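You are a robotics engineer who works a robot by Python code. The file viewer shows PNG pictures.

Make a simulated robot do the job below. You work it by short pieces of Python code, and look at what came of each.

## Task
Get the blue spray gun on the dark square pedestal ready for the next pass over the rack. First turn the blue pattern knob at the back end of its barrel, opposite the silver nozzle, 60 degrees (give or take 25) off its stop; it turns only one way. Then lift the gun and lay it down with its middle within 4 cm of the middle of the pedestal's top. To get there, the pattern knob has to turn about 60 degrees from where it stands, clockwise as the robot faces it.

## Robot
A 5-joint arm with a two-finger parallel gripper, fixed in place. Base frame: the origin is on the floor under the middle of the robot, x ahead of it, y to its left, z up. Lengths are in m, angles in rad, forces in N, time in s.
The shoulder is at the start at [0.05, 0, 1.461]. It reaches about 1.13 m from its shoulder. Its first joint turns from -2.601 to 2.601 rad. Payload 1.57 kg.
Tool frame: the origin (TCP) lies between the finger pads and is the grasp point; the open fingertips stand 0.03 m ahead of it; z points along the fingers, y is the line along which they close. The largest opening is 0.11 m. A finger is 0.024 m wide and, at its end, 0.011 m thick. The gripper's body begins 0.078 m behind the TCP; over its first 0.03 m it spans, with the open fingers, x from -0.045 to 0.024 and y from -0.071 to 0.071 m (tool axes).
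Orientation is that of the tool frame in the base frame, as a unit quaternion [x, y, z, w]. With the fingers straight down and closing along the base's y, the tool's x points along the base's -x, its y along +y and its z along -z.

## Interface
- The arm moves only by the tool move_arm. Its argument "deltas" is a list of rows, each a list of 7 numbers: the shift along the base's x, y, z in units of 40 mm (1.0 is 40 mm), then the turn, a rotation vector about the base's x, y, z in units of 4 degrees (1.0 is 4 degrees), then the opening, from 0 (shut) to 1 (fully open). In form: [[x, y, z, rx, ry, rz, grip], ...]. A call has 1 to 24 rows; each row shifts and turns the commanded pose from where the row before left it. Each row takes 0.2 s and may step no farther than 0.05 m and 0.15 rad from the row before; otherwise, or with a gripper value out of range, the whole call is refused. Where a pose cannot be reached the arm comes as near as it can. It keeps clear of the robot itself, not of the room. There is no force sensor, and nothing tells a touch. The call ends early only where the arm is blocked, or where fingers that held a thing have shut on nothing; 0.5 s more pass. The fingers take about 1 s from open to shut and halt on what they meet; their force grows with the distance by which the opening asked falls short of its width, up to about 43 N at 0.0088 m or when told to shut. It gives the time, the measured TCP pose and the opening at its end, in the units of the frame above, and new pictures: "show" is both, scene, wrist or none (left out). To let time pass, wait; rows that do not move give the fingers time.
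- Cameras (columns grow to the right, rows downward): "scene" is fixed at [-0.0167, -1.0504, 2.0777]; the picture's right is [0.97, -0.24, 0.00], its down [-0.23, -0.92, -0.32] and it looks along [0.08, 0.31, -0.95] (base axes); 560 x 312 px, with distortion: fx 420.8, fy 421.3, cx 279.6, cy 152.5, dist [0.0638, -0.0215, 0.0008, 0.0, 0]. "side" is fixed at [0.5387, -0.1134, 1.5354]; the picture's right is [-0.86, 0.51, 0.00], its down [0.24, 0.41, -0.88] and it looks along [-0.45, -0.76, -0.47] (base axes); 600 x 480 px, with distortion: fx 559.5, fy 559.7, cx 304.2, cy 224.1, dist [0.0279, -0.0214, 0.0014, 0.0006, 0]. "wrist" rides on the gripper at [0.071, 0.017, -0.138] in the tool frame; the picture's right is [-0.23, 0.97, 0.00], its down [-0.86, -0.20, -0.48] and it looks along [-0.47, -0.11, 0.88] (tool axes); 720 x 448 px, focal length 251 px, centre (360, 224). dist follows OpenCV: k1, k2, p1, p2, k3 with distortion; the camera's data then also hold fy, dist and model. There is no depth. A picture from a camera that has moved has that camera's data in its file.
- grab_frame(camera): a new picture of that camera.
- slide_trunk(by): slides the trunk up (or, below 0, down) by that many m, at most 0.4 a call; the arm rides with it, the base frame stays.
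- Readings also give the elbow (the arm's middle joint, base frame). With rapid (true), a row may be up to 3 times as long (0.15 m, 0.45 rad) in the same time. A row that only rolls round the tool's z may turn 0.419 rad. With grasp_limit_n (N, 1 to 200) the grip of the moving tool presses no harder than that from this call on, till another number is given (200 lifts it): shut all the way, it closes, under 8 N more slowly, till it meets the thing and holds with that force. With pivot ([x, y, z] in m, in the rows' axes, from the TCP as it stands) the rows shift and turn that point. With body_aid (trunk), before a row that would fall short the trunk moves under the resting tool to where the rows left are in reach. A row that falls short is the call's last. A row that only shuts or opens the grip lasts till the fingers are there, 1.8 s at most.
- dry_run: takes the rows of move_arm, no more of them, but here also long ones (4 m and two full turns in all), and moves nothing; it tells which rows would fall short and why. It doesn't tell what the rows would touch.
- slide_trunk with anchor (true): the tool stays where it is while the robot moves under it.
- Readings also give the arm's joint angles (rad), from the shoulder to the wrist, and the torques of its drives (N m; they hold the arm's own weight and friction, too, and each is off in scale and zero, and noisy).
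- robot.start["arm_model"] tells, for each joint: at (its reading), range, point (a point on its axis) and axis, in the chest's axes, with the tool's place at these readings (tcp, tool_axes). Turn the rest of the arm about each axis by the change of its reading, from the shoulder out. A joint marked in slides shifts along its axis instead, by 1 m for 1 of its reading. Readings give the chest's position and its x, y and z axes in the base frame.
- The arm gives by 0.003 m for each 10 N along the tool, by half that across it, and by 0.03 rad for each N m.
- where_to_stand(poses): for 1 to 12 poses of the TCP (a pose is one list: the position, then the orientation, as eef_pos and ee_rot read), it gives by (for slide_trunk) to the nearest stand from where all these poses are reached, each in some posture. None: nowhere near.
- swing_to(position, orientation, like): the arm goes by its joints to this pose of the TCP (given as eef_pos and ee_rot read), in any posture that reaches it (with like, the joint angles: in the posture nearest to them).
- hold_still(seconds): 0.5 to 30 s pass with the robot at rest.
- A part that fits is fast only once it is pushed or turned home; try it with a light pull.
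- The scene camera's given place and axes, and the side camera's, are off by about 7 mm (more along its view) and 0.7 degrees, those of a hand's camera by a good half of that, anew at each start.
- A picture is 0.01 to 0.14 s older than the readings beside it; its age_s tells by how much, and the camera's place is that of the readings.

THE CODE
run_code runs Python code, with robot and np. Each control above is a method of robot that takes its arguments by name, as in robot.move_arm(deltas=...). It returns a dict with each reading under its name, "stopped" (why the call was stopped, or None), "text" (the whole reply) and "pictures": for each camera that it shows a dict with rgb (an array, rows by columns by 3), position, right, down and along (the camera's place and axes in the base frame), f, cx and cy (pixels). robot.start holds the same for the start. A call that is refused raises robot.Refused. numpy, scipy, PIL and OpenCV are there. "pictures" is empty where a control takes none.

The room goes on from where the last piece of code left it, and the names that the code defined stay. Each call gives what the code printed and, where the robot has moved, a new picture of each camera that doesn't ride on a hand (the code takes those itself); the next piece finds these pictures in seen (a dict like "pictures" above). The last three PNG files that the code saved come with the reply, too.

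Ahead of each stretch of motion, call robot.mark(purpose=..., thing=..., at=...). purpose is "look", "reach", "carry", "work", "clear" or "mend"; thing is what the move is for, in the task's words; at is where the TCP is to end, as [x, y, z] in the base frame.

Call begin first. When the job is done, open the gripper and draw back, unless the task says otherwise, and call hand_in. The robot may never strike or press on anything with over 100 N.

Request:
begin()

```text
The code runs in /workdir/runs/start0.
t: 0.0
eef_pos: [-0.3612, -0.7315, 1.2217]
ee_rot: [0.0, 1.0, 0.0, 0.0]
gripper_width: 0.1099
joint angles: [2.082, 0.0, 0.0, 0.319, 0.0, -1.571, -2.082]
joint torques: [0.1, -0.14, 0.06, 0.08, -0.01, 0.0, 0.02]
elbow: [-0.3119, -0.6459, 1.4624]
trunk travel left (down, up): [-0.956, 0.014]
chest position: [-0.0005, 0.0005, 1.4622]
chest axes: [[1.0, 0.0004, 0.0003], [-0.0004, 1.0, 0.0], [-0.0003, 0.0, 1.0]]
at 0 s; pictures: scene, side
```

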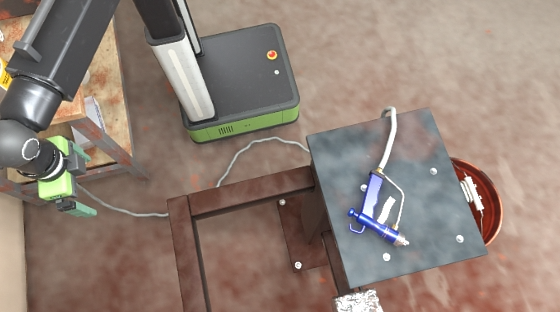

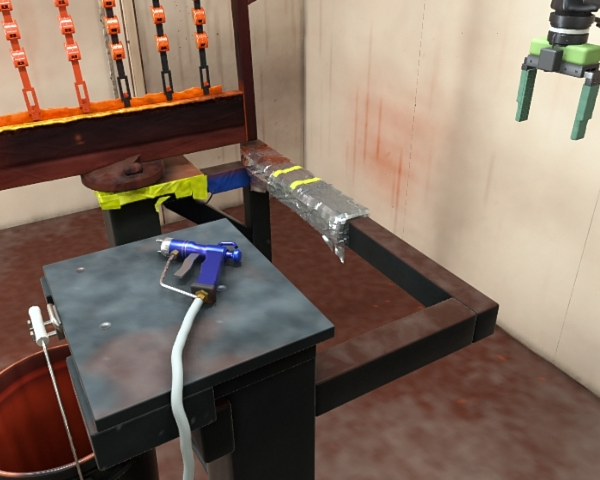

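```python
from PIL import Image
import cv2, json
print({k:v for k,v in robot.start.items() if k not in('pictures',)})
P={}
for c in ['scene','side','wrist']:
    r=robot.grab_frame(camera=c)
    P[c]=r['pictures'][c]
    print(c,{k:v for k,v in P[c].items() if k!='rgb'})
def crop(p,box,s,name):
    im=Image.fromarray(np.asarray(p['rgb']).astype(np.uint8)).crop(box)
    im=im.resize((im.width*s,im.height*s),Image.BICUBIC); im.save(name)
crop(P['scene'],(290,90,510,312),5,'a.png')
crop(P['side'],(130,210,280,330),7,'b.png')
crop(P['wrist'],(0,0,720,448),1,'c.png')
```

```text
{'stopped': None, 'text': 't: 0.0\neef_pos: [-0.3612, -0.7315, 1.2217]\nee_rot: [0.0, 1.0, 0.0, 0.0]\ngripper_width: 0.1099\njoint angles: [2.082, 0.0, 0.0, 0.319, 0.0, -1.571, -2.082]\njoint torques: [0.1, -0.14, 0.06, 0.08, -0.01, 0.0, 0.02]\nelbow: [-0.3119, -0.6459, 1.4624]\ntrunk travel left (down, up): [-0.956, 0.014]\nchest position: [-0.0005, 0.0005, 1.4622]\nchest axes: [[1.0, 0.0004, 0.0003], [-0.0004, 1.0, 0.0], [-0.0003, 0.0, 1.0]]', 't': 0.0, 'eef_pos': [-0.3612, -0.7315, 1.2217], 'ee_rot': [0.0, 1.0, 0.0, 0.0], 'gripper_width': 0.1099, 'joint angles': [2.082, 0.0, 0.0, 0.319, 0.0, -1.571, -2.082], 'joint torques': [0.1, -0.14, 0.06, 0.08, -0.01, 0.0, 0.02], 'elbow': [-0.3119, -0.6459, 1.4624], 'trunk travel left (down, up)': [-0.956, 0.014], 'chest position': [-0.0005, 0.0005, 1.4622], 'chest axes': [[1.0, 0.0004, 0.0003], [-0.0004, 1.0, 0.0], [-0.0003, 0.0, 1.0]], 'arm_model': {'at': [2.08218, 0.0, 0.0, 0.31974, 0.0, -1.5708, -2.08253], 'range': [[-2.56563, 2.56563], [0.0, 0.0], [0.0, 0.0], [0.0, 0.38397], [-2.86234, 2.86234], [-2.00713, 2.00713], [-3.00197, 3.00197]], 'point': [[0.0504, 0.0, -0.1099], [0.0505, 0.0, 0.0001], [-0.1453, -0.3488, 0.0002], [-0.3115, -0.6451, 0.0003], [-0.3115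, -0.6451, 0.0003], [-0.3604, -0.7323, 0.0003], [-0.3605, -0.7323, -0.0647]], 'axis': [[-0.0003, 0.0, -1.0], [0.0, 0.0, 0.0], [0.0, 0.0, 0.0], [-0.4893, -0.8721, 0.0002], [-0.4893, -0.8721, 0.0002], [-0.8721, 0.4893, 0.0003], [-0.0004, 0.0, -1.0]], 'slides': [False, False, False, True, False, False, False], 'tcp': [-0.3605, -0.7323, -0.2377], 'tool_axes': [[-1.0, -0.0004, 0.0004], [-0.0004, 1.0, 0.0], [-0.0004, 0.0, -1.0]]}}
scene {'position': array([-0.0167, -1.0504,  2.0777]), 'right': array([ 0.9704, -0.2417,  0.    ]), 'down': array([-0.2291, -0.9197, -0.3189]), 'along': array([ 0.0771,  0.3094, -0.9478]), 'f': 420.8, 'cx': 279.6, 'cy': 152.5, 'fy': 421.3, 'dist': array([ 0.0638, -0.0215,  0.0008,  0.    ,  0.    ]), 'model': 'radial', 'age_s': 0.087}
side {'position': array([ 0.5387, -0.1134,  1.5354]), 'right': array([-0.8592,  0.5116,  0.    ]), 'down': array([ 0.2417,  0.406 , -0.8813]), 'along': array([-0.4509, -0.7573, -0.4725]), 'f': 559.5, 'cx': 304.2, 'cy': 224.1, 'fy': 559.7, 'dist': array([ 0.0279, -0.0214,  0.0014,  0.0006,  0.    ]), 'model': 'radial', 'age_s': 0.087}
wrist {'position': array([-0.4329, -0.7142,  1.3609]), 'right': array([2.273e-01, 9.738e-01, 1.000e-04]), 'down': array([ 0.8549, -0.1996,  0.4787]), 'along': array([ 0.4662, -0.1087, -0.878 ]), 'f': 250.6, 'cx': 360.0, 'cy': 224.0, 'age_s': 0.083}
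at 0 s; pictures: a.png, b.png, c.png
```

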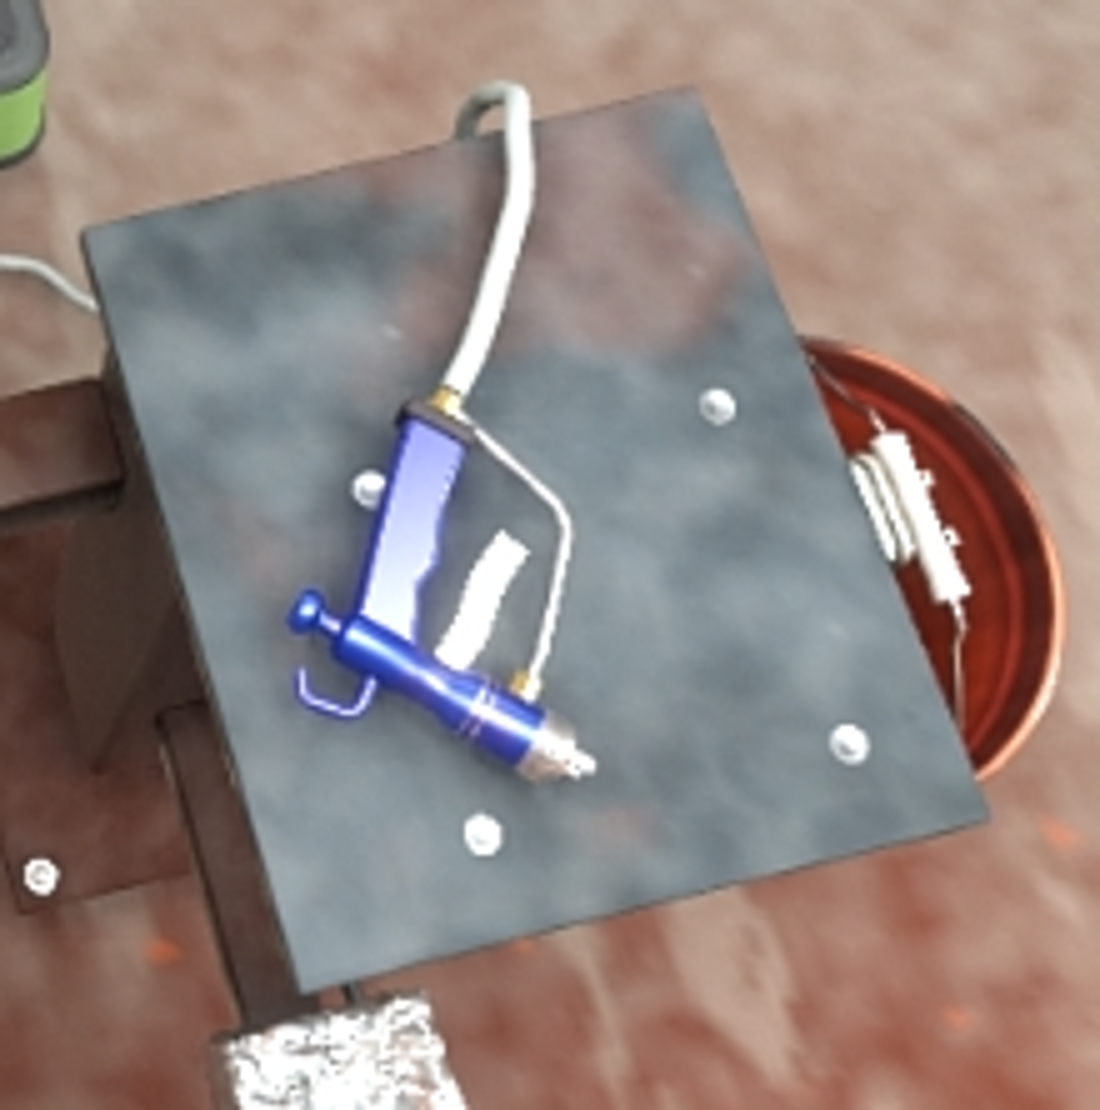

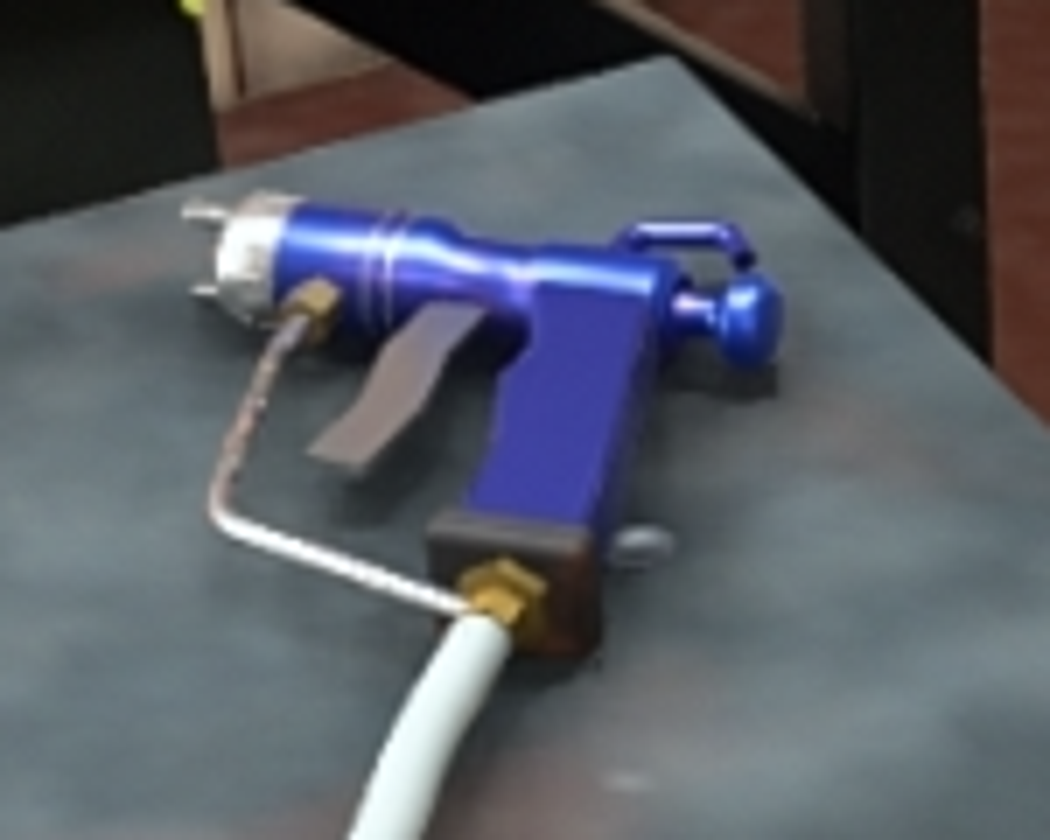

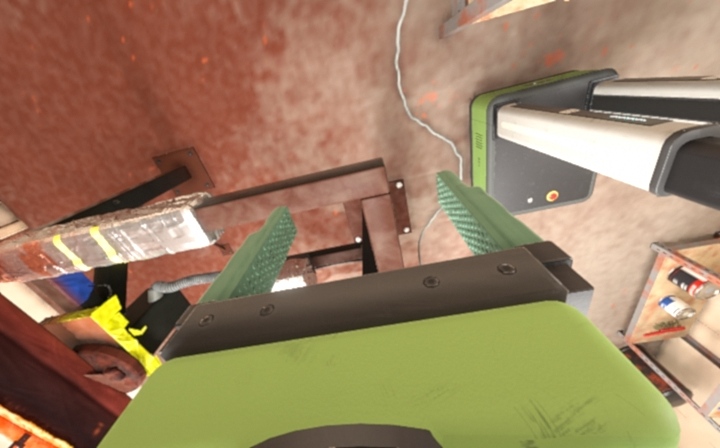

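```python
def ray(p,u,v):
    K=np.array([[p['f'],0,p['cx']],[0,p.get('fy',p['f']),p['cy']],[0,0,1.]])
    d=np.array(p.get('dist',np.zeros(5)),float)
    x,y=cv2.undistortPoints(np.array([[[u,v]]],float),K,d)[0,0]
    r=x*np.array(p['right'])+y*np.array(p['down'])+np.array(p['along'])
    return np.array(p['position']),r/np.linalg.norm(r)
def proj(p,X):
    K=np.array([[p['f'],0,p['cx']],[0,p.get('fy',p['f']),p['cy']],[0,0,1.]])
    d=np.array(p.get('dist',np.zeros(5)),float)
    Rm=np.array([p['right'],p['down'],p['along']])
    Xc=(np.atleast_2d(X)-p['position'])@Rm.T
    return cv2.projectPoints(Xc,np.zeros(3),np.zeros(3),K,d)[0][:,0]
def tri(rays):
    A=np.zeros((3,3));b=np.zeros(3)
    for o,d in rays:
        M=np.eye(3)-np.outer(d,d);A+=M;b+=M@o
    X=np.linalg.solve(A,b)
    return X,[round(float(np.linalg.norm(np.cross(X-o,d))),4) for o,d in rays]
def onz(r,z):
    o,d=r;return o+d*(z-o[2])/d[2]
A=lambda u,v:(290+u/5-.5,90+v/5-.5)
B=lambda u,v:(130+u/7-.5,210+v/7-.5)
np.set_printoptions(precision=4,suppress=True)
pts={'c_-x+y':(A(84,230),(334,326)),'c_-x-y':(A(302,992),B(668,54)),'c_+x-y':(A(990,819),(42.5,265.5)),'c_+x+y':(A(697,87),(96,421)),
'knob':(A(305,611),B(750,320)),'nut':(A(446,402),B(503,595)),'nut2':(A(526,686),B(313,305)),'bend':(A(567,518),B(218,515)),
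'bolt1':(A(370,488),B(640,545)),'bolt2':(A(717,407),(106,324.5)),'bolt3':(A(849,744),(81,269.5)),'cap':(A(545,750),B(255,255)),'hook':(A(305,700),B(725,232)),'trig':(A(515,540),B(335,462))}
for k,(a,b) in pts.items():
    print(k,*tri([ray(P['scene'],*a),ray(P['side'],*b)]))
crop(P['side'],(20,200,360,480),3,'b.png')
```

```text
c_-x+y [ 0.1546 -0.6689  0.9995] [0.0008, 0.0008]
c_-x-y [ 0.1539 -1.0755  1.0026] [0.0019, 0.0019]
c_+x-y [ 0.5052 -1.076   0.9997] [0.0006, 0.0006]
c_+x+y [ 0.5061 -0.6682  0.9981] [0.001, 0.001]
knob [ 0.2067 -0.9017  1.0187] [0.0016, 0.0016]
nut [ 0.3077 -0.815   1.0239] [0.0005, 0.0005]
nut2 [ 0.3006 -0.9632  1.0203] [0.0005, 0.0005]
bend [ 0.35   -0.8871  1.018 ] [0.0008, 0.0008]
bolt1 [ 0.262  -0.8457  1.0029] [0.0015, 0.0015]
bolt2 [ 0.4504 -0.8464  1.0021] [0.0003, 0.0003]
bolt3 [ 0.4509 -1.0259  1.0012] [0.0006, 0.0006]
cap [ 0.3023 -0.9959  1.0186] [0.0031, 0.0031]
hook [ 0.1937 -0.9445  1.0192] [0.002, 0.002]
trig [ 0.3199 -0.892   1.0198] [0.0006, 0.0006]
at 0 s; pictures: b.png
```

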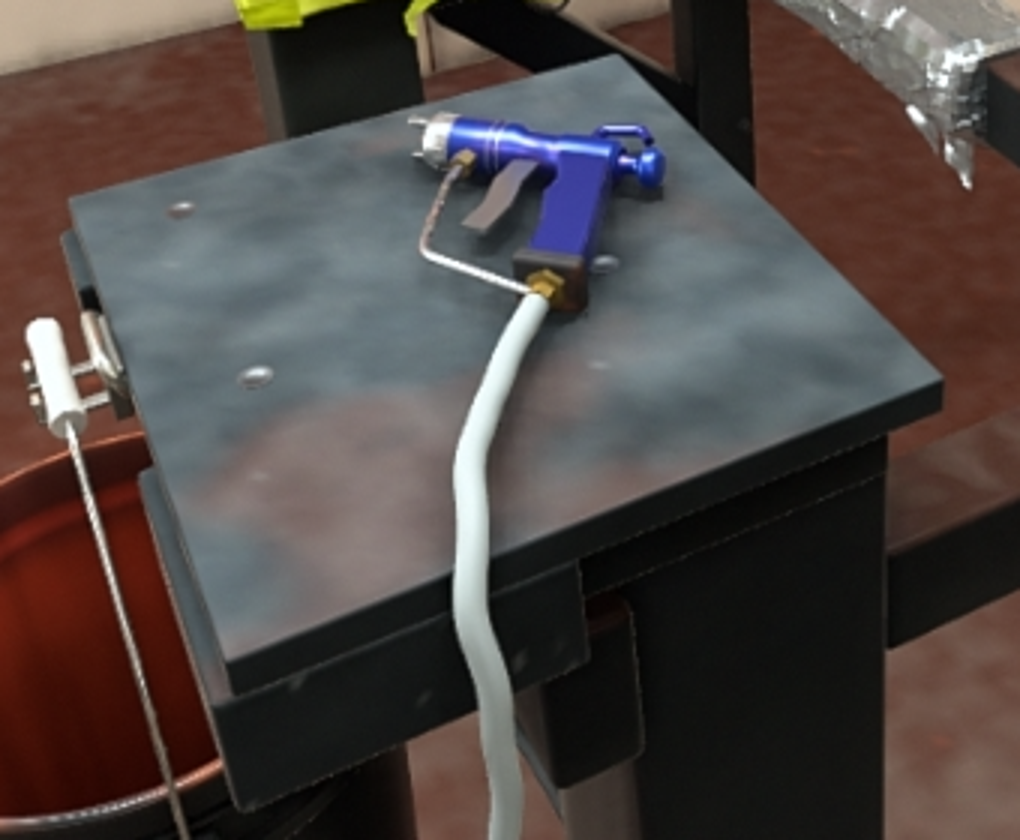

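```python
from scipy.spatial.transform import Rotation as Rot
from PIL import ImageDraw
def overlay(p,box,s,name,Xs,col='red',rad=2):
    im=Image.fromarray(np.asarray(p['rgb']).astype(np.uint8)).crop(box)
    im=im.resize((im.width*s,im.height*s),Image.BICUBIC)
    d=ImageDraw.Draw(im)
    if len(Xs):
      for u,v in proj(p,np.array(Xs)):
        x=(u+.5-box[0])*s;y=(v+.5-box[1])*s
        d.ellipse((x-rad,y-rad,x+rad,y+rad),fill=col)
    if name: im.save(name)
    return im
def fingerpts(r):
    R=Rot.from_quat(r['ee_rot']).as_matrix();t=np.array(r['eef_pos']);w=r['gripper_width']/2
    L=[[x,s*y,0.03] for x in(-.012,.012) for s in(-1,1) for y in (w,w+.011)]
    return np.array(L)@R.T+t
F=fingerpts(robot.start)
i1=overlay(P['side'],(500,40,600,150),8,None,F)
i2=overlay(P['scene'],(20,120,120,230),8,None,F)
im=Image.new('RGB',(1600,880));im.paste(i1,(0,0));im.paste(i2,(800,0));im.save('a.png')
overlay(P['wrist'],(180,140,560,320),4,'b.png',F)
def topview(p,z,c,half,res,ax=np.array([1.,0,0]),name=None,grid=0.02):
    ay=np.cross([0,0,1.],ax)
    n=int(2*half/res);g=(np.arange(n)+.5)*res-half
    U,V=np.meshgrid(g,-g)
    X=np.array([c[0],c[1],z])+U[...,None]*ax+V[...,None]*ay
    uv=proj(p,X.reshape(-1,3)).reshape(n,n,2).astype(np.float32)
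    o=cv2.remap(np.asarray(p['rgb']).astype(np.uint8),uv[...,0],uv[...,1],cv2.INTER_CUBIC)
    im=Image.fromarray(o);d=ImageDraw.Draw(im)
    k=int(half/grid)
    for i in range(-k,k+1):
        for j in range(-k,k+1):
            x=(i*grid+half)/res;y=(half-j*grid)/res
            d.ellipse((x-1.5,y-1.5,x+1.5,y+1.5),fill='red' if (i or j) else 'yellow')
    if name: im.save(name)
    return im
a=np.array([np.cos(np.radians(-44.6)),np.sin(np.radians(-44.6)),0]);h=np.cross([0,0,1.],a)
K0=np.array([0.2067,-0.9017,1.019])
i1=topview(P['scene'],1.019,K0+.06*a+.04*h,.12,.0003,a)
i2=topview(P['side'],1.019,K0+.06*a+.04*h,.12,.0003,a)
im=Image.new('RGB',(1600,800));im.paste(i1,(0,0));im.paste(i2,(800,0));im.save('c.png')
```

```text
at 0 s; pictures: a.png, b.png, c.png
```

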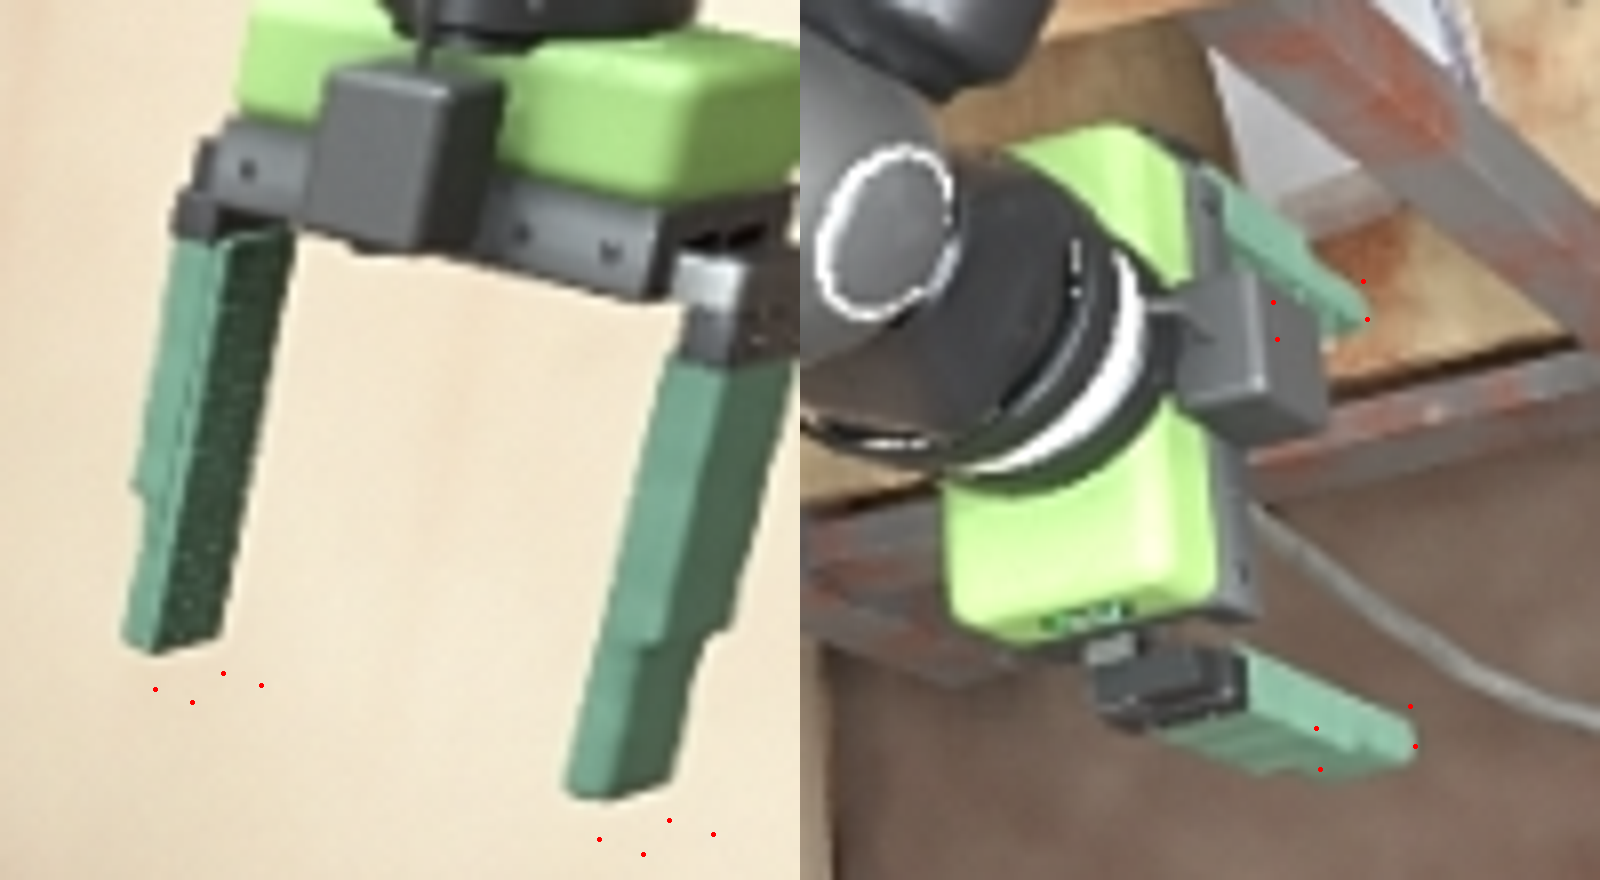

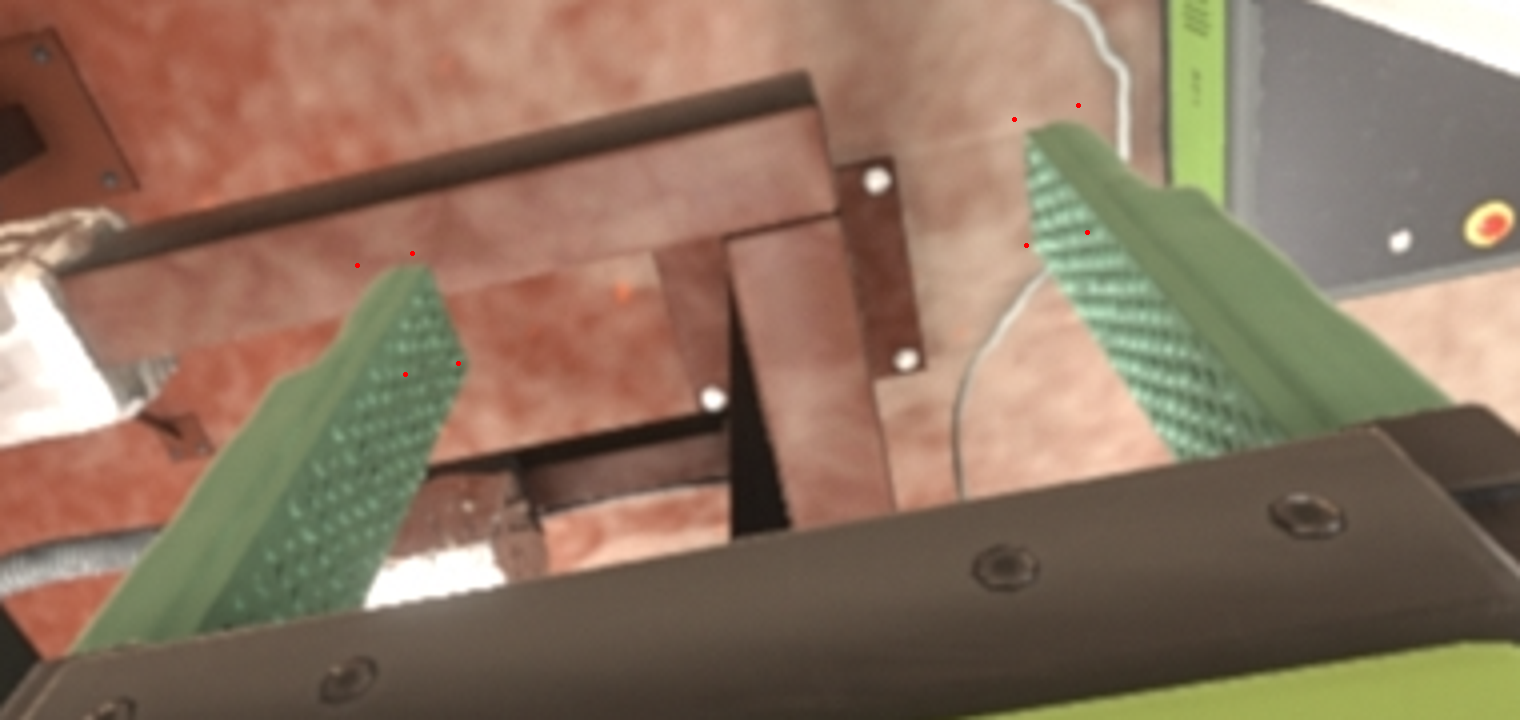

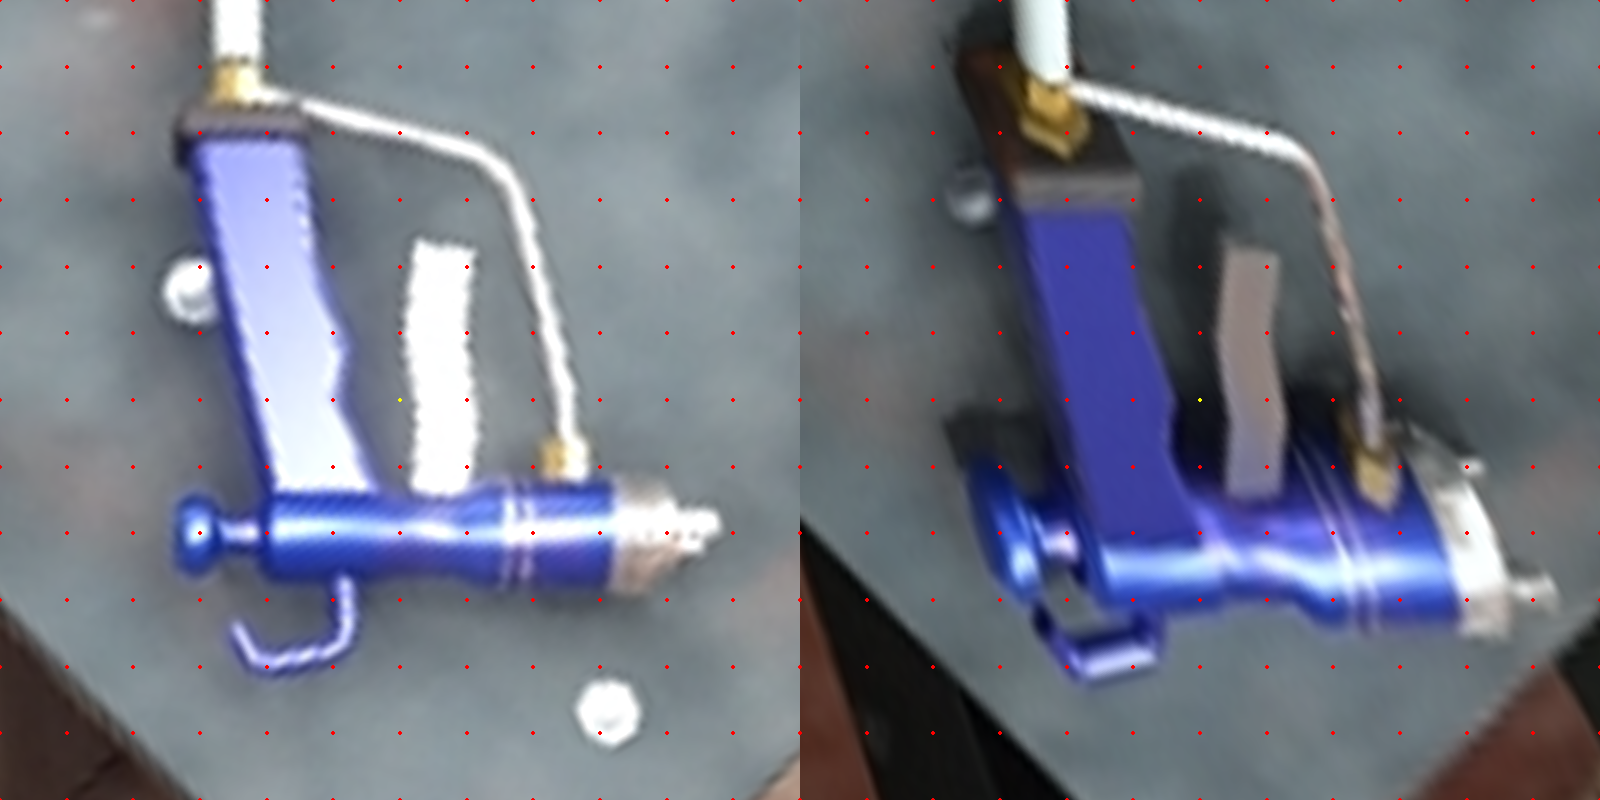

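```python
def Rtool(a,tilt=0.):
    x=-a;z=np.array([0,0,-1.]);z=z-x*(x@z);z/=np.linalg.norm(z);y=np.cross(z,x)
    return Rot.from_rotvec(a*np.radians(tilt))*Rot.from_matrix(np.c_[x,y,z])
def row(dp,rv,g): return [*(np.array(dp)/.04),*(np.degrees(rv)/4),g]
cur=robot.start
def pose(r): return np.array(r['eef_pos']),Rot.from_quat(r['ee_rot'])
p0,R0=pose(cur)
R1=Rtool(a,0)
for z in (1.2217,1.18,1.12):
    p1=np.array([K0[0],K0[1],z])
    print(robot.dry_run(deltas=[row(p1-p0,(R1*R0.inv()).as_rotvec(),.5)])['text'])
ps=[]
for t in(-30,0,30):
    R=Rtool(a,t);p=K0-R.apply([0,0,.026]);ps.append([*p,*R.as_quat()])
    print(t,robot.where_to_stand(poses=[ps[-1]])['text'])
print(robot.where_to_stand(poses=ps))
```

```text
would fall short: row 1 (row 1: joint 2 at its end (1 is at the shoulder); short by 0.045 m and 0.052 rad; no clear posture reaches the last pose from here; with body_aid the robot looks for a place from which the rows are in reach)
would fall short: row 1 (row 1: the arm can't take that pose from this posture; short by 0.557 m and 0.733 rad; no clear posture reaches the last pose from here; with body_aid the robot looks for a place from which the rows are in reach)
would fall short: row 1 (row 1: the arm can't take that pose from this posture; short by 0.59 m and 0.768 rad; no clear posture reaches the last pose from here; with body_aid the robot looks for a place from which the rows are in reach)
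-30 by: None
0 by: None
30 by: None
{'stopped': None, 'text': 'by: None', 'by': None, 'pictures': {}}
at 0 s; pictures: scene, side
```

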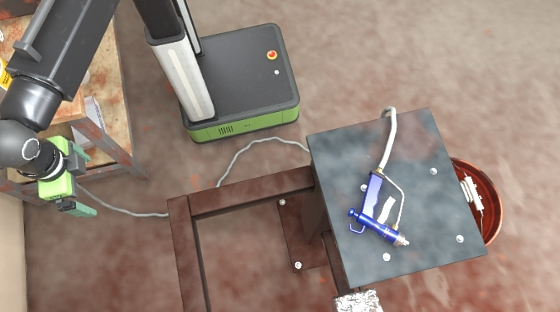

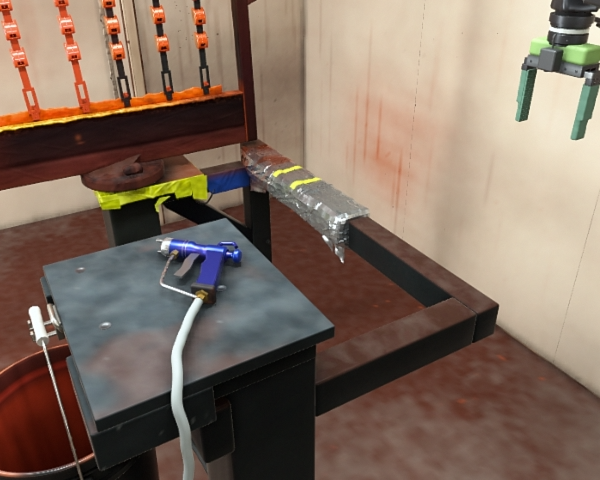

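```python
def Rtool(a,beta,tilt=0.):
    b=np.radians(beta);up=np.array([0,0,1.]);up=up-a*(a@up);up/=np.linalg.norm(up)
    z=np.sin(b)*a-np.cos(b)*up;x=-np.cos(b)*a-np.sin(b)*up;y=np.cross(z,x)
    return Rot.from_rotvec(a*np.radians(tilt))*Rot.from_matrix(np.c_[x,y,z])
for dz in(-.01,-.02,-.03,-.05,-.08,-.12,-.2):
    print(dz,robot.dry_run(deltas=[row([0,0,dz],[0,0,0],1)])['text'])
for beta in (30,45,60):
  ps=[]
  for t in(-30,0,30):
    R=Rtool(a,beta,t);p=K0-R.apply([0,0,.026]);ps.append([*p,*R.as_quat()])
    W=p-R.apply([0,0,.238])
    print(beta,t,robot.where_to_stand(poses=[ps[-1]])['text'],W,np.hypot(W[0]-.05,W[1]))
  print(robot.where_to_stand(poses=ps)['text'])
```

```text
-0.01 would fall short: row 1 (row 1: the arm can't take that pose from this posture; short by 0.01 m and 0.0 rad; no clear posture reaches the last pose from here; with body_aid the robot looks for a place from which the rows are in reach)
-0.02 would fall short: row 1 (row 1: the arm can't take that pose from this posture; short by 0.02 m and 0.0 rad; no clear posture reaches the last pose from here; with body_aid the robot looks for a place from which the rows are in reach)
-0.03 would fall short: row 1 (row 1: the arm can't take that pose from this posture; short by 0.03 m and 0.0 rad; no clear posture reaches the last pose from here; with body_aid the robot looks for a place from which the rows are in reach)
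-0.05 would fall short: row 1 (row 1: the arm can't take that pose from this posture; short by 0.049 m and 0.0 rad; the last pose is in reach with the trunk moved by -0.05 m; with body_aid the robot looks for a place from which the rows are in reach)
-0.08 would fall short: row 1 (row 1: the arm can't take that pose from this posture; short by 0.079 m and 0.0 rad; no clear posture reaches the last pose from here; with body_aid the robot looks for a place from which the rows are in reach)
-0.12 would fall short: row 1 (row 1: the arm can't take that pose from this posture; short by 0.119 m and 0.0 rad; no clear posture reaches the last pose from here; with body_aid the robot looks for a place from which the rows are in reach)
-0.2 would fall short: row 1 (row 1: the arm can't take that pose from this posture; short by 0.199 m and 0.0 rad; the last pose is in reach with the trunk moved by -0.2 m; with body_aid the robot looks for a place from which the rows are in reach)
30 -30 by: None [ 0.193  -0.7276  1.217 ] 0.7415351661913583
30 0 by: None [ 0.1127 -0.809   1.2476] 0.8114428046552467
30 30 by: None [ 0.0324 -0.8904  1.217 ] 0.890584329390036
by: None
45 -30 by: None [ 0.1393 -0.7042  1.1807] 0.7098078024810173
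45 0 by: None [ 0.0738 -0.7706  1.2057] 0.7709916105154552
45 30 by: None [ 0.0082 -0.8371  1.1807] 0.8381246986621381
by: None
60 -30 by: None [ 0.0903 -0.6942  1.1333] 0.6953385178069825
60 0 by: None [ 0.0439 -0.7412  1.151 ] 0.7411912793908797
60 30 by: None [-0.0024 -0.7882  1.1333] 0.7899021274462846
by: None
at 0 s; pictures: scene, side
```

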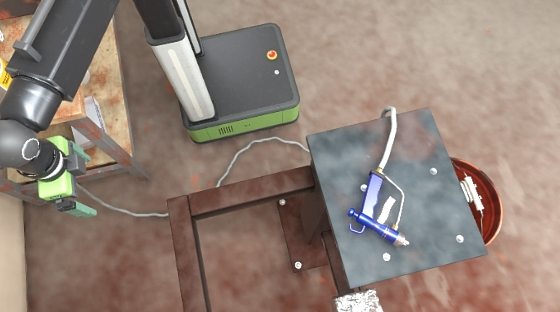

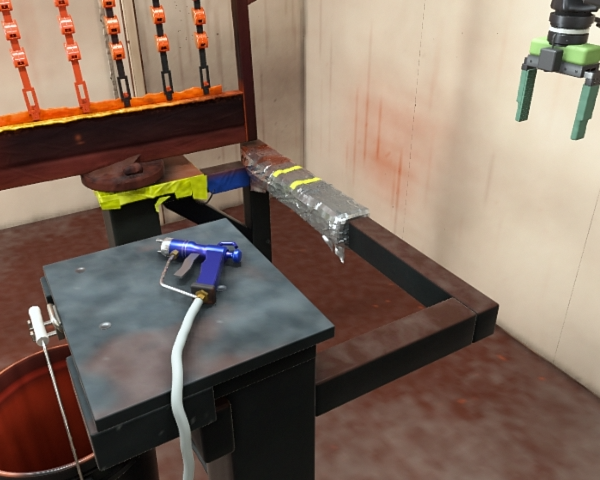

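```python
from scipy.spatial.transform import Slerp
print('frame corner',tri([ray(P['scene'],168,200),ray(P['side'],498,304)]))
LW=.238
def rows_from(poses,p0,R0,grips):
    out=[]
    for (p,R),g in zip(poses,grips):
        out.append(row(p-p0,(R*R0.inv()).as_rotvec(),float(g)));p0,R0=p,R
    return [[float(x) for x in r] for r in out]
def trap(n,k=3):
    v=np.minimum(np.minimum(np.arange(1,n+1),np.arange(n,0,-1)),k).astype(float)
    return np.cumsum(v)/v.sum()
def wpath(p0,R0,W1,R1,ss,sz=None):
    W0=p0-R0.apply([0,0,LW]);sl=Slerp([0,1],Rot.concatenate([R0,R1]));out=[]
    S=np.array([.05,0])
    r0,r1=np.linalg.norm(W0[:2]-S),np.linalg.norm(W1[:2]-S)
    t0,t1=np.arctan2(*(W0[:2]-S)[::-1]),np.arctan2(*(W1[:2]-S)[::-1])
    for s,q in zip(ss,ss if sz is None else sz):
        s=min(s,1.);r=r0+(r1-r0)*s;t=t0+(t1-t0)*s
        W=np.array([S[0]+r*np.cos(t),r*np.sin(t),W0[2]+(W1[2]-W0[2])*q]);R=sl(s)
        out.append((W+R.apply([0,0,LW]),R))
    return out
Rg=Rtool(a,50,-30)
Wg=K0-Rg.apply([0.005,0,LW+.025])
W1=Wg-0.04*a;W1[2]=p0[2]+LW
ss=trap(17)
path=wpath(p0,R0,W1,Rg,ss)
rows=rows_from(path,p0,R0,1+(0.33-1)*ss)
print(np.array(rows),Wg,path[-1][0])
print(robot.dry_run(deltas=rows)['text'])
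```

```text
frame corner (array([-0.2735, -0.7123,  0.8524]), [0.0024, 0.0024])
[[ 0.3613 -0.1553  0.0014 -0.2492 -0.1935 -0.1548  0.9851]
 [ 0.7178 -0.3003  0.0115 -0.4985 -0.3869 -0.3096  0.9553]
 [ 1.0631 -0.4242  0.0389 -0.7477 -0.5804 -0.4644  0.9107]
 [ 1.0442 -0.3916  0.0646 -0.7477 -0.5804 -0.4644  0.866 ]
 [ 1.0225 -0.3579  0.0899 -0.7477 -0.5804 -0.4644  0.8213]
 [ 0.9983 -0.3232  0.1148 -0.7477 -0.5804 -0.4644  0.7767]
 [ 0.9715 -0.2875  0.139  -0.7477 -0.5804 -0.4644  0.732 ]
 [ 0.9424 -0.2508  0.1625 -0.7477 -0.5804 -0.4644  0.6873]
 [ 0.911  -0.2134  0.1851 -0.7477 -0.5804 -0.4644  0.6427]
 [ 0.8776 -0.1751  0.2067 -0.7477 -0.5804 -0.4644  0.598 ]
 [ 0.8422 -0.1362  0.2271 -0.7477 -0.5804 -0.4644  0.5533]
 [ 0.8051 -0.0967  0.2464 -0.7477 -0.5804 -0.4644  0.5087]
 [ 0.7663 -0.0567  0.2643 -0.7477 -0.5804 -0.4644  0.464 ]
 [ 0.7262 -0.0163  0.2808 -0.7477 -0.5804 -0.4644  0.4193]
 [ 0.6847  0.0243  0.2957 -0.7477 -0.5804 -0.4644  0.3747]
 [ 0.4329  0.0388  0.2047 -0.4985 -0.3869 -0.3096  0.3449]
 [ 0.2093  0.0262  0.1044 -0.2492 -0.1935 -0.1548  0.33  ]] [ 0.1262 -0.7009  1.1687] [ 0.1739 -0.8553  1.3272]
every row is in reach
at 0 s; pictures: scene, side
```

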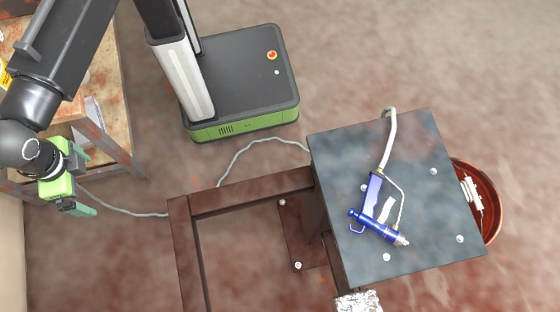

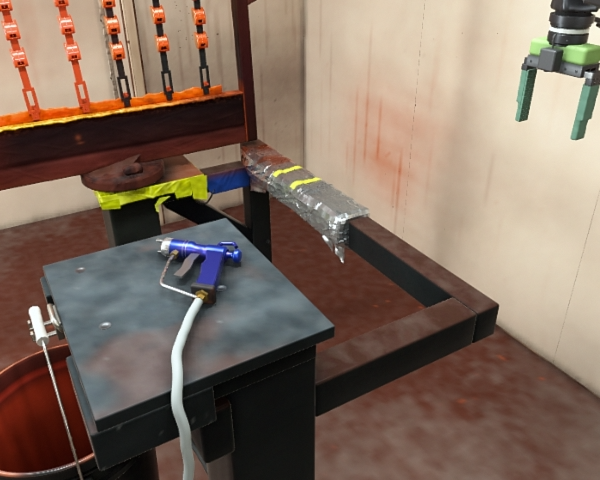

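```python
W1d=W1.copy();W1d[2]-=0.04
sz=np.r_[np.zeros(12),trap(5,2)]
path=wpath(p0,R0,W1d,Rg,ss,sz)
rows=rows_from(path,p0,R0,1+(0.33-1)*ss)
robot.mark(purpose='reach',thing='blue pattern knob',at=[float(x) for x in path[-1][0]])
cur=robot.move_arm(deltas=rows,show='wrist');print(cur['text'])
print(path[-1][0],path[-1][1].as_quat())
LOG=[(robot.start,P)]
def snap():
    Q={c:robot.grab_frame(camera=c)['pictures'][c] for c in('scene','side','wrist')}
    LOG.append((cur,Q));return Q
Q=snap();crop(Q['wrist'],(0,0,720,448),2,'c.png')
```

```text
t: 3.1
eef_pos: [0.0814, -0.8572, 1.288]
ee_rot: [0.184, 0.91, -0.295, 0.228]
gripper_width: 0.0513
joint angles: [1.628, 0.0, 0.0, 0.192, 0.442, -0.927, -1.379]
joint torques: [-0.35, -0.13, 0.05, -0.35, 0.48, 0.75, -0.03]
elbow: [0.0151, -0.6124, 1.4601]
out of reach, approached as far as the arm can: row 13 (row 13: the arm can't take that pose from this posture; short by 0.01 m and 0.035 rad)
joints allow a turn about the tool's z of: [4.363, -1.571]
trunk travel left (down, up): [-0.956, 0.014]
chest position: [-0.0004, 0.0004, 1.4594]
chest axes: [[1.0, 0.0004, 0.0004], [-0.0004, 1.0, 0.0001], [-0.0004, -0.0001, 1.0]]
[ 0.1739 -0.8553  1.2872] [ 0.231   0.8515 -0.3719  0.2887]
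at 3 s; pictures: scene, side, c.png
```

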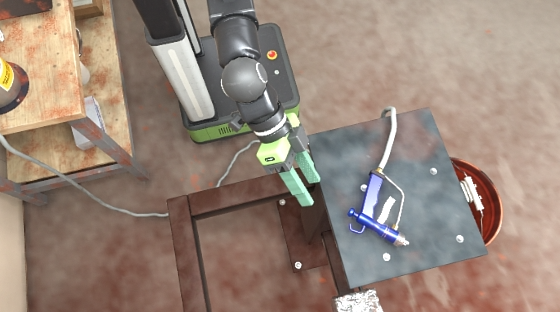

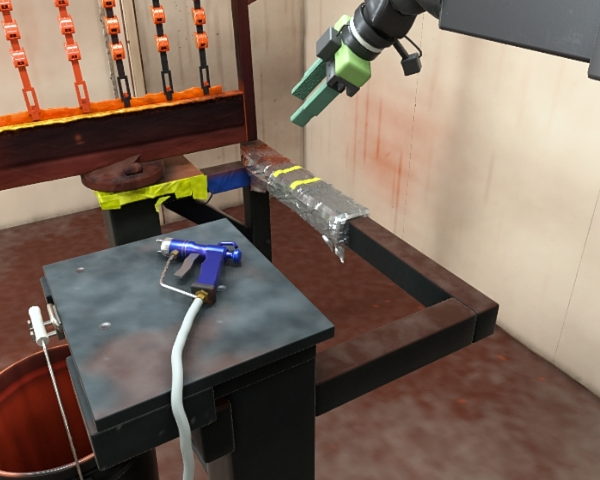

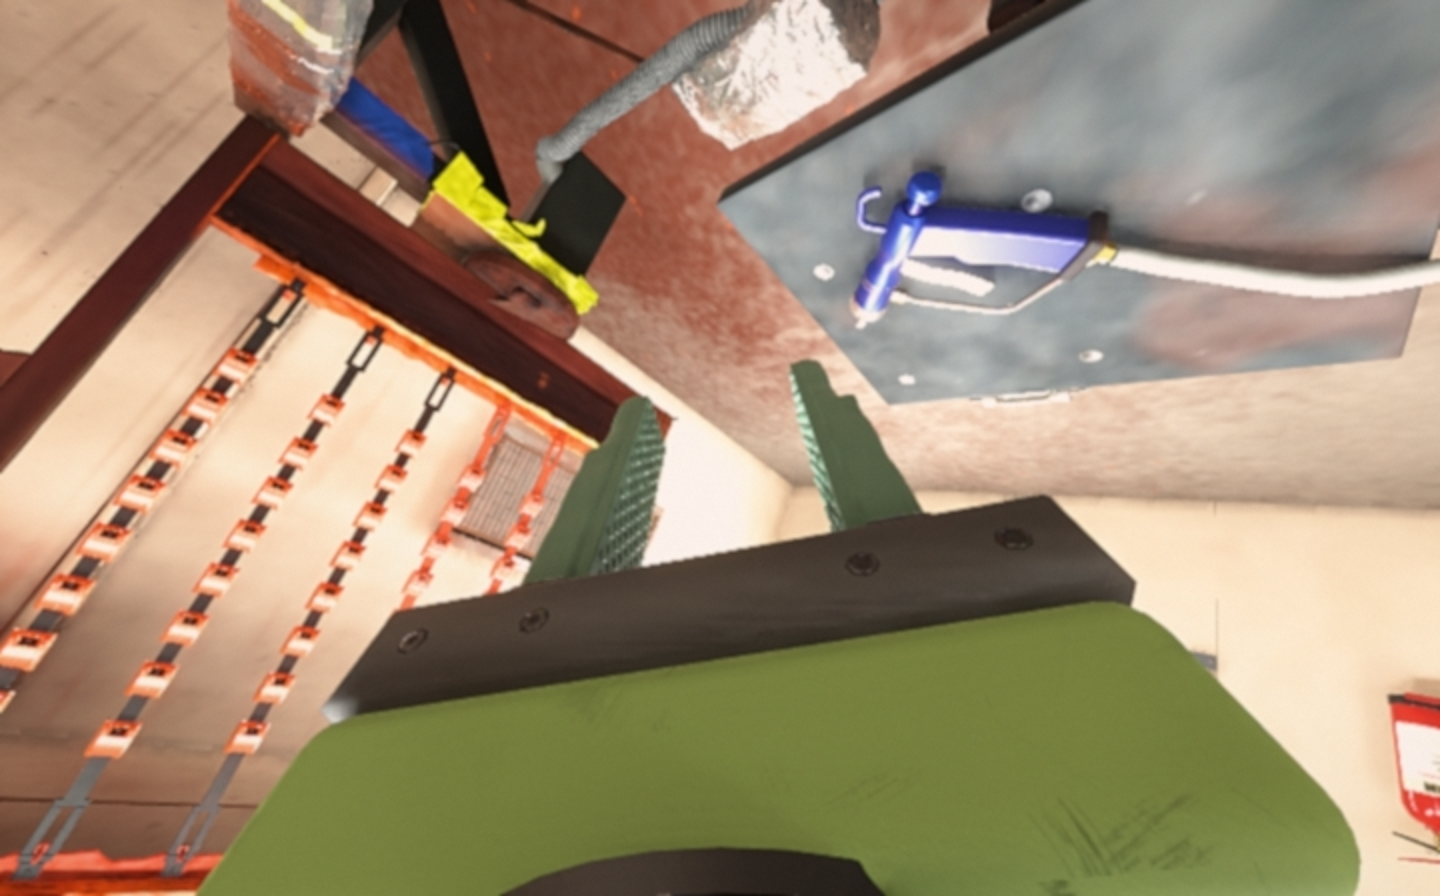

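```python
p,R=pose(cur)
robot.mark(purpose='reach',thing='blue pattern knob',at=[float(p[0]),float(p[1]),float(p[2]-.19)])
cur=robot.slide_trunk(by=-0.19);print(cur['text'])
Q=snap();crop(Q['wrist'],(0,0,720,448),2,'c.png')
crop(LOG[1][1]['wrist'],(340,60,720,220),4,'b.png')
```

```text
t: 5.7
eef_pos: [0.081, -0.8581, 1.0999]
ee_rot: [0.184, 0.91, -0.294, 0.228]
gripper_width: 0.0513
joint angles: [1.63, 0.0, 0.0, 0.192, 0.443, -0.927, -1.381]
joint torques: [0.45, -0.09, 0.1, -0.39, 0.5, 0.75, -0.02]
elbow: [0.0134, -0.6106, 1.274]
trunk travel left (down, up): [-0.766, 0.204]
chest position: [-0.0004, 0.0002, 1.2715]
chest axes: [[1.0, 0.0003, 0.0002], [-0.0003, 1.0, 0.0], [-0.0002, 0.0, 1.0]]
at 6 s; pictures: scene, side, c.png, b.png
```

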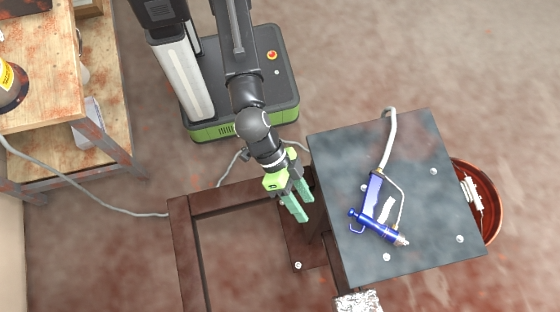

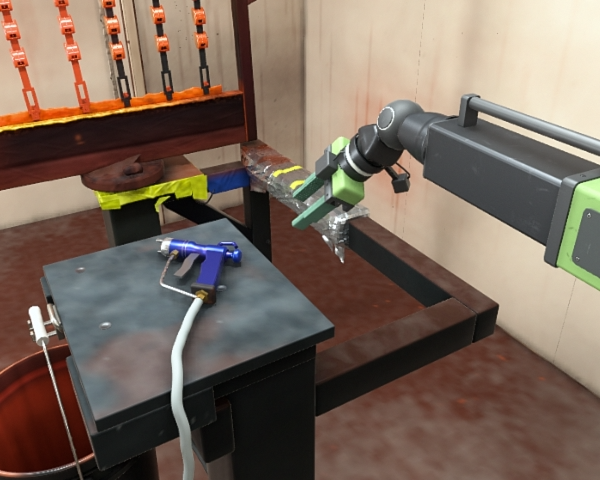

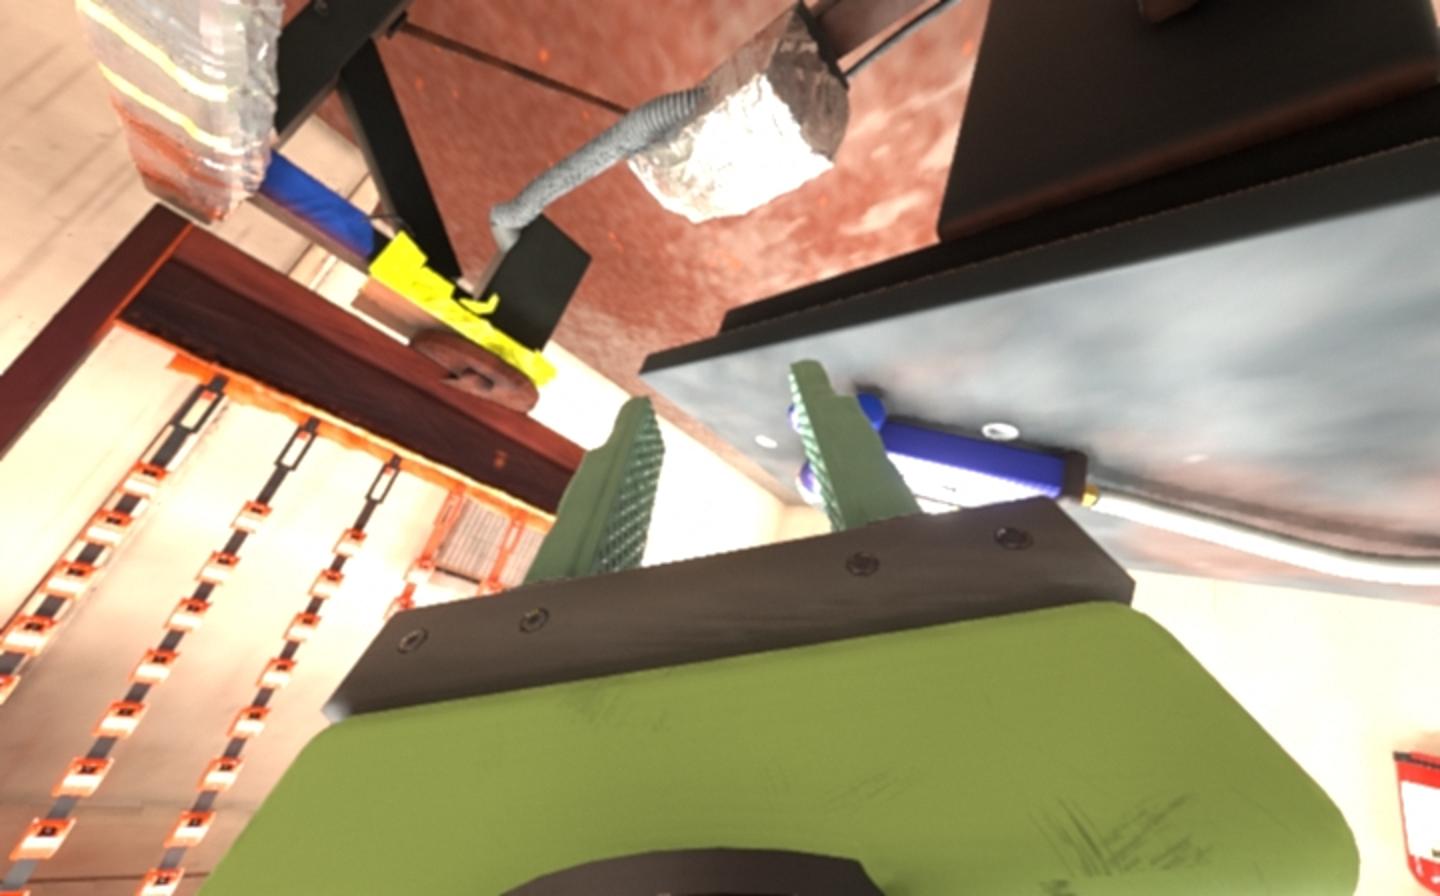

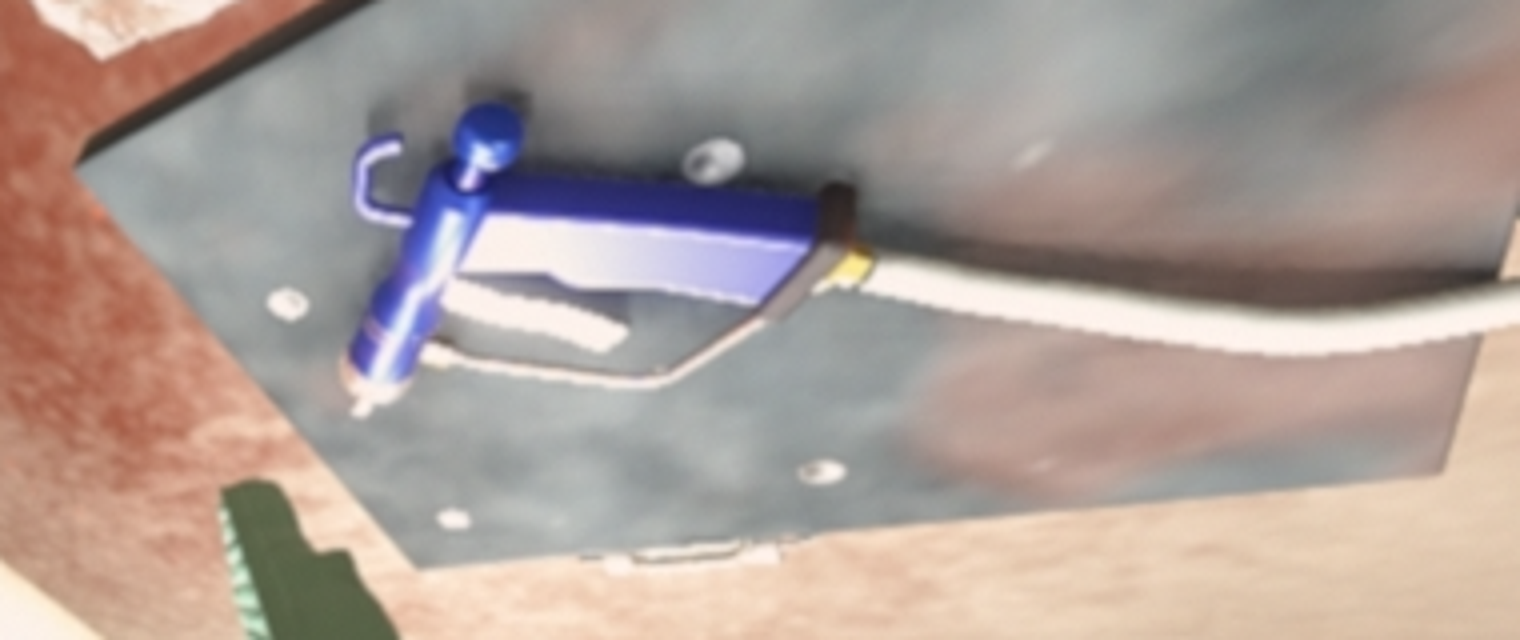

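```python
def sheet(ims,cols,name):
    w=max(i.width for i in ims);hh=max(i.height for i in ims)
    S=Image.new('RGB',(w*cols,hh*((len(ims)+cols-1)//cols)))
    for k,i in enumerate(ims): S.paste(i,(w*(k%cols),hh*(k//cols)))
    S.save(name)
sheet([overlay(LOG[1][1]['side'],(275,70,345,140),10,None,fingerpts(LOG[1][0])),overlay(LOG[2][1]['side'],(275,170,345,240),10,None,fingerpts(LOG[2][0]))],2,'a.png')
sheet([overlay(LOG[1][1]['scene'],(265,150,335,220),10,None,fingerpts(LOG[1][0])),overlay(LOG[2][1]['scene'],(265,170,335,240),10,None,fingerpts(LOG[2][0]))],2,'b.png')
overlay(LOG[2][1]['wrist'],(290,160,610,280),5,'c.png',fingerpts(LOG[2][0]))
for r,Q in LOG:
    p,R=pose(r);w=Q['wrist']
    print(R.inv().apply(w['position']-p),R.inv().apply(w['right']),R.inv().apply(w['along']))
```

```text
[ 0.0717  0.0173 -0.1392] [-0.2273  0.9738 -0.0001] [-0.4662 -0.1087  0.878 ]
[ 0.0717  0.0165 -0.1376] [-0.2265  0.974  -0.0011] [-0.4661 -0.1072  0.8782]
[ 0.0728  0.0175 -0.138 ] [-0.2265  0.9741  0.0009] [-0.4675 -0.1096  0.8771]
at 6 s; pictures: a.png, b.png, c.png
```

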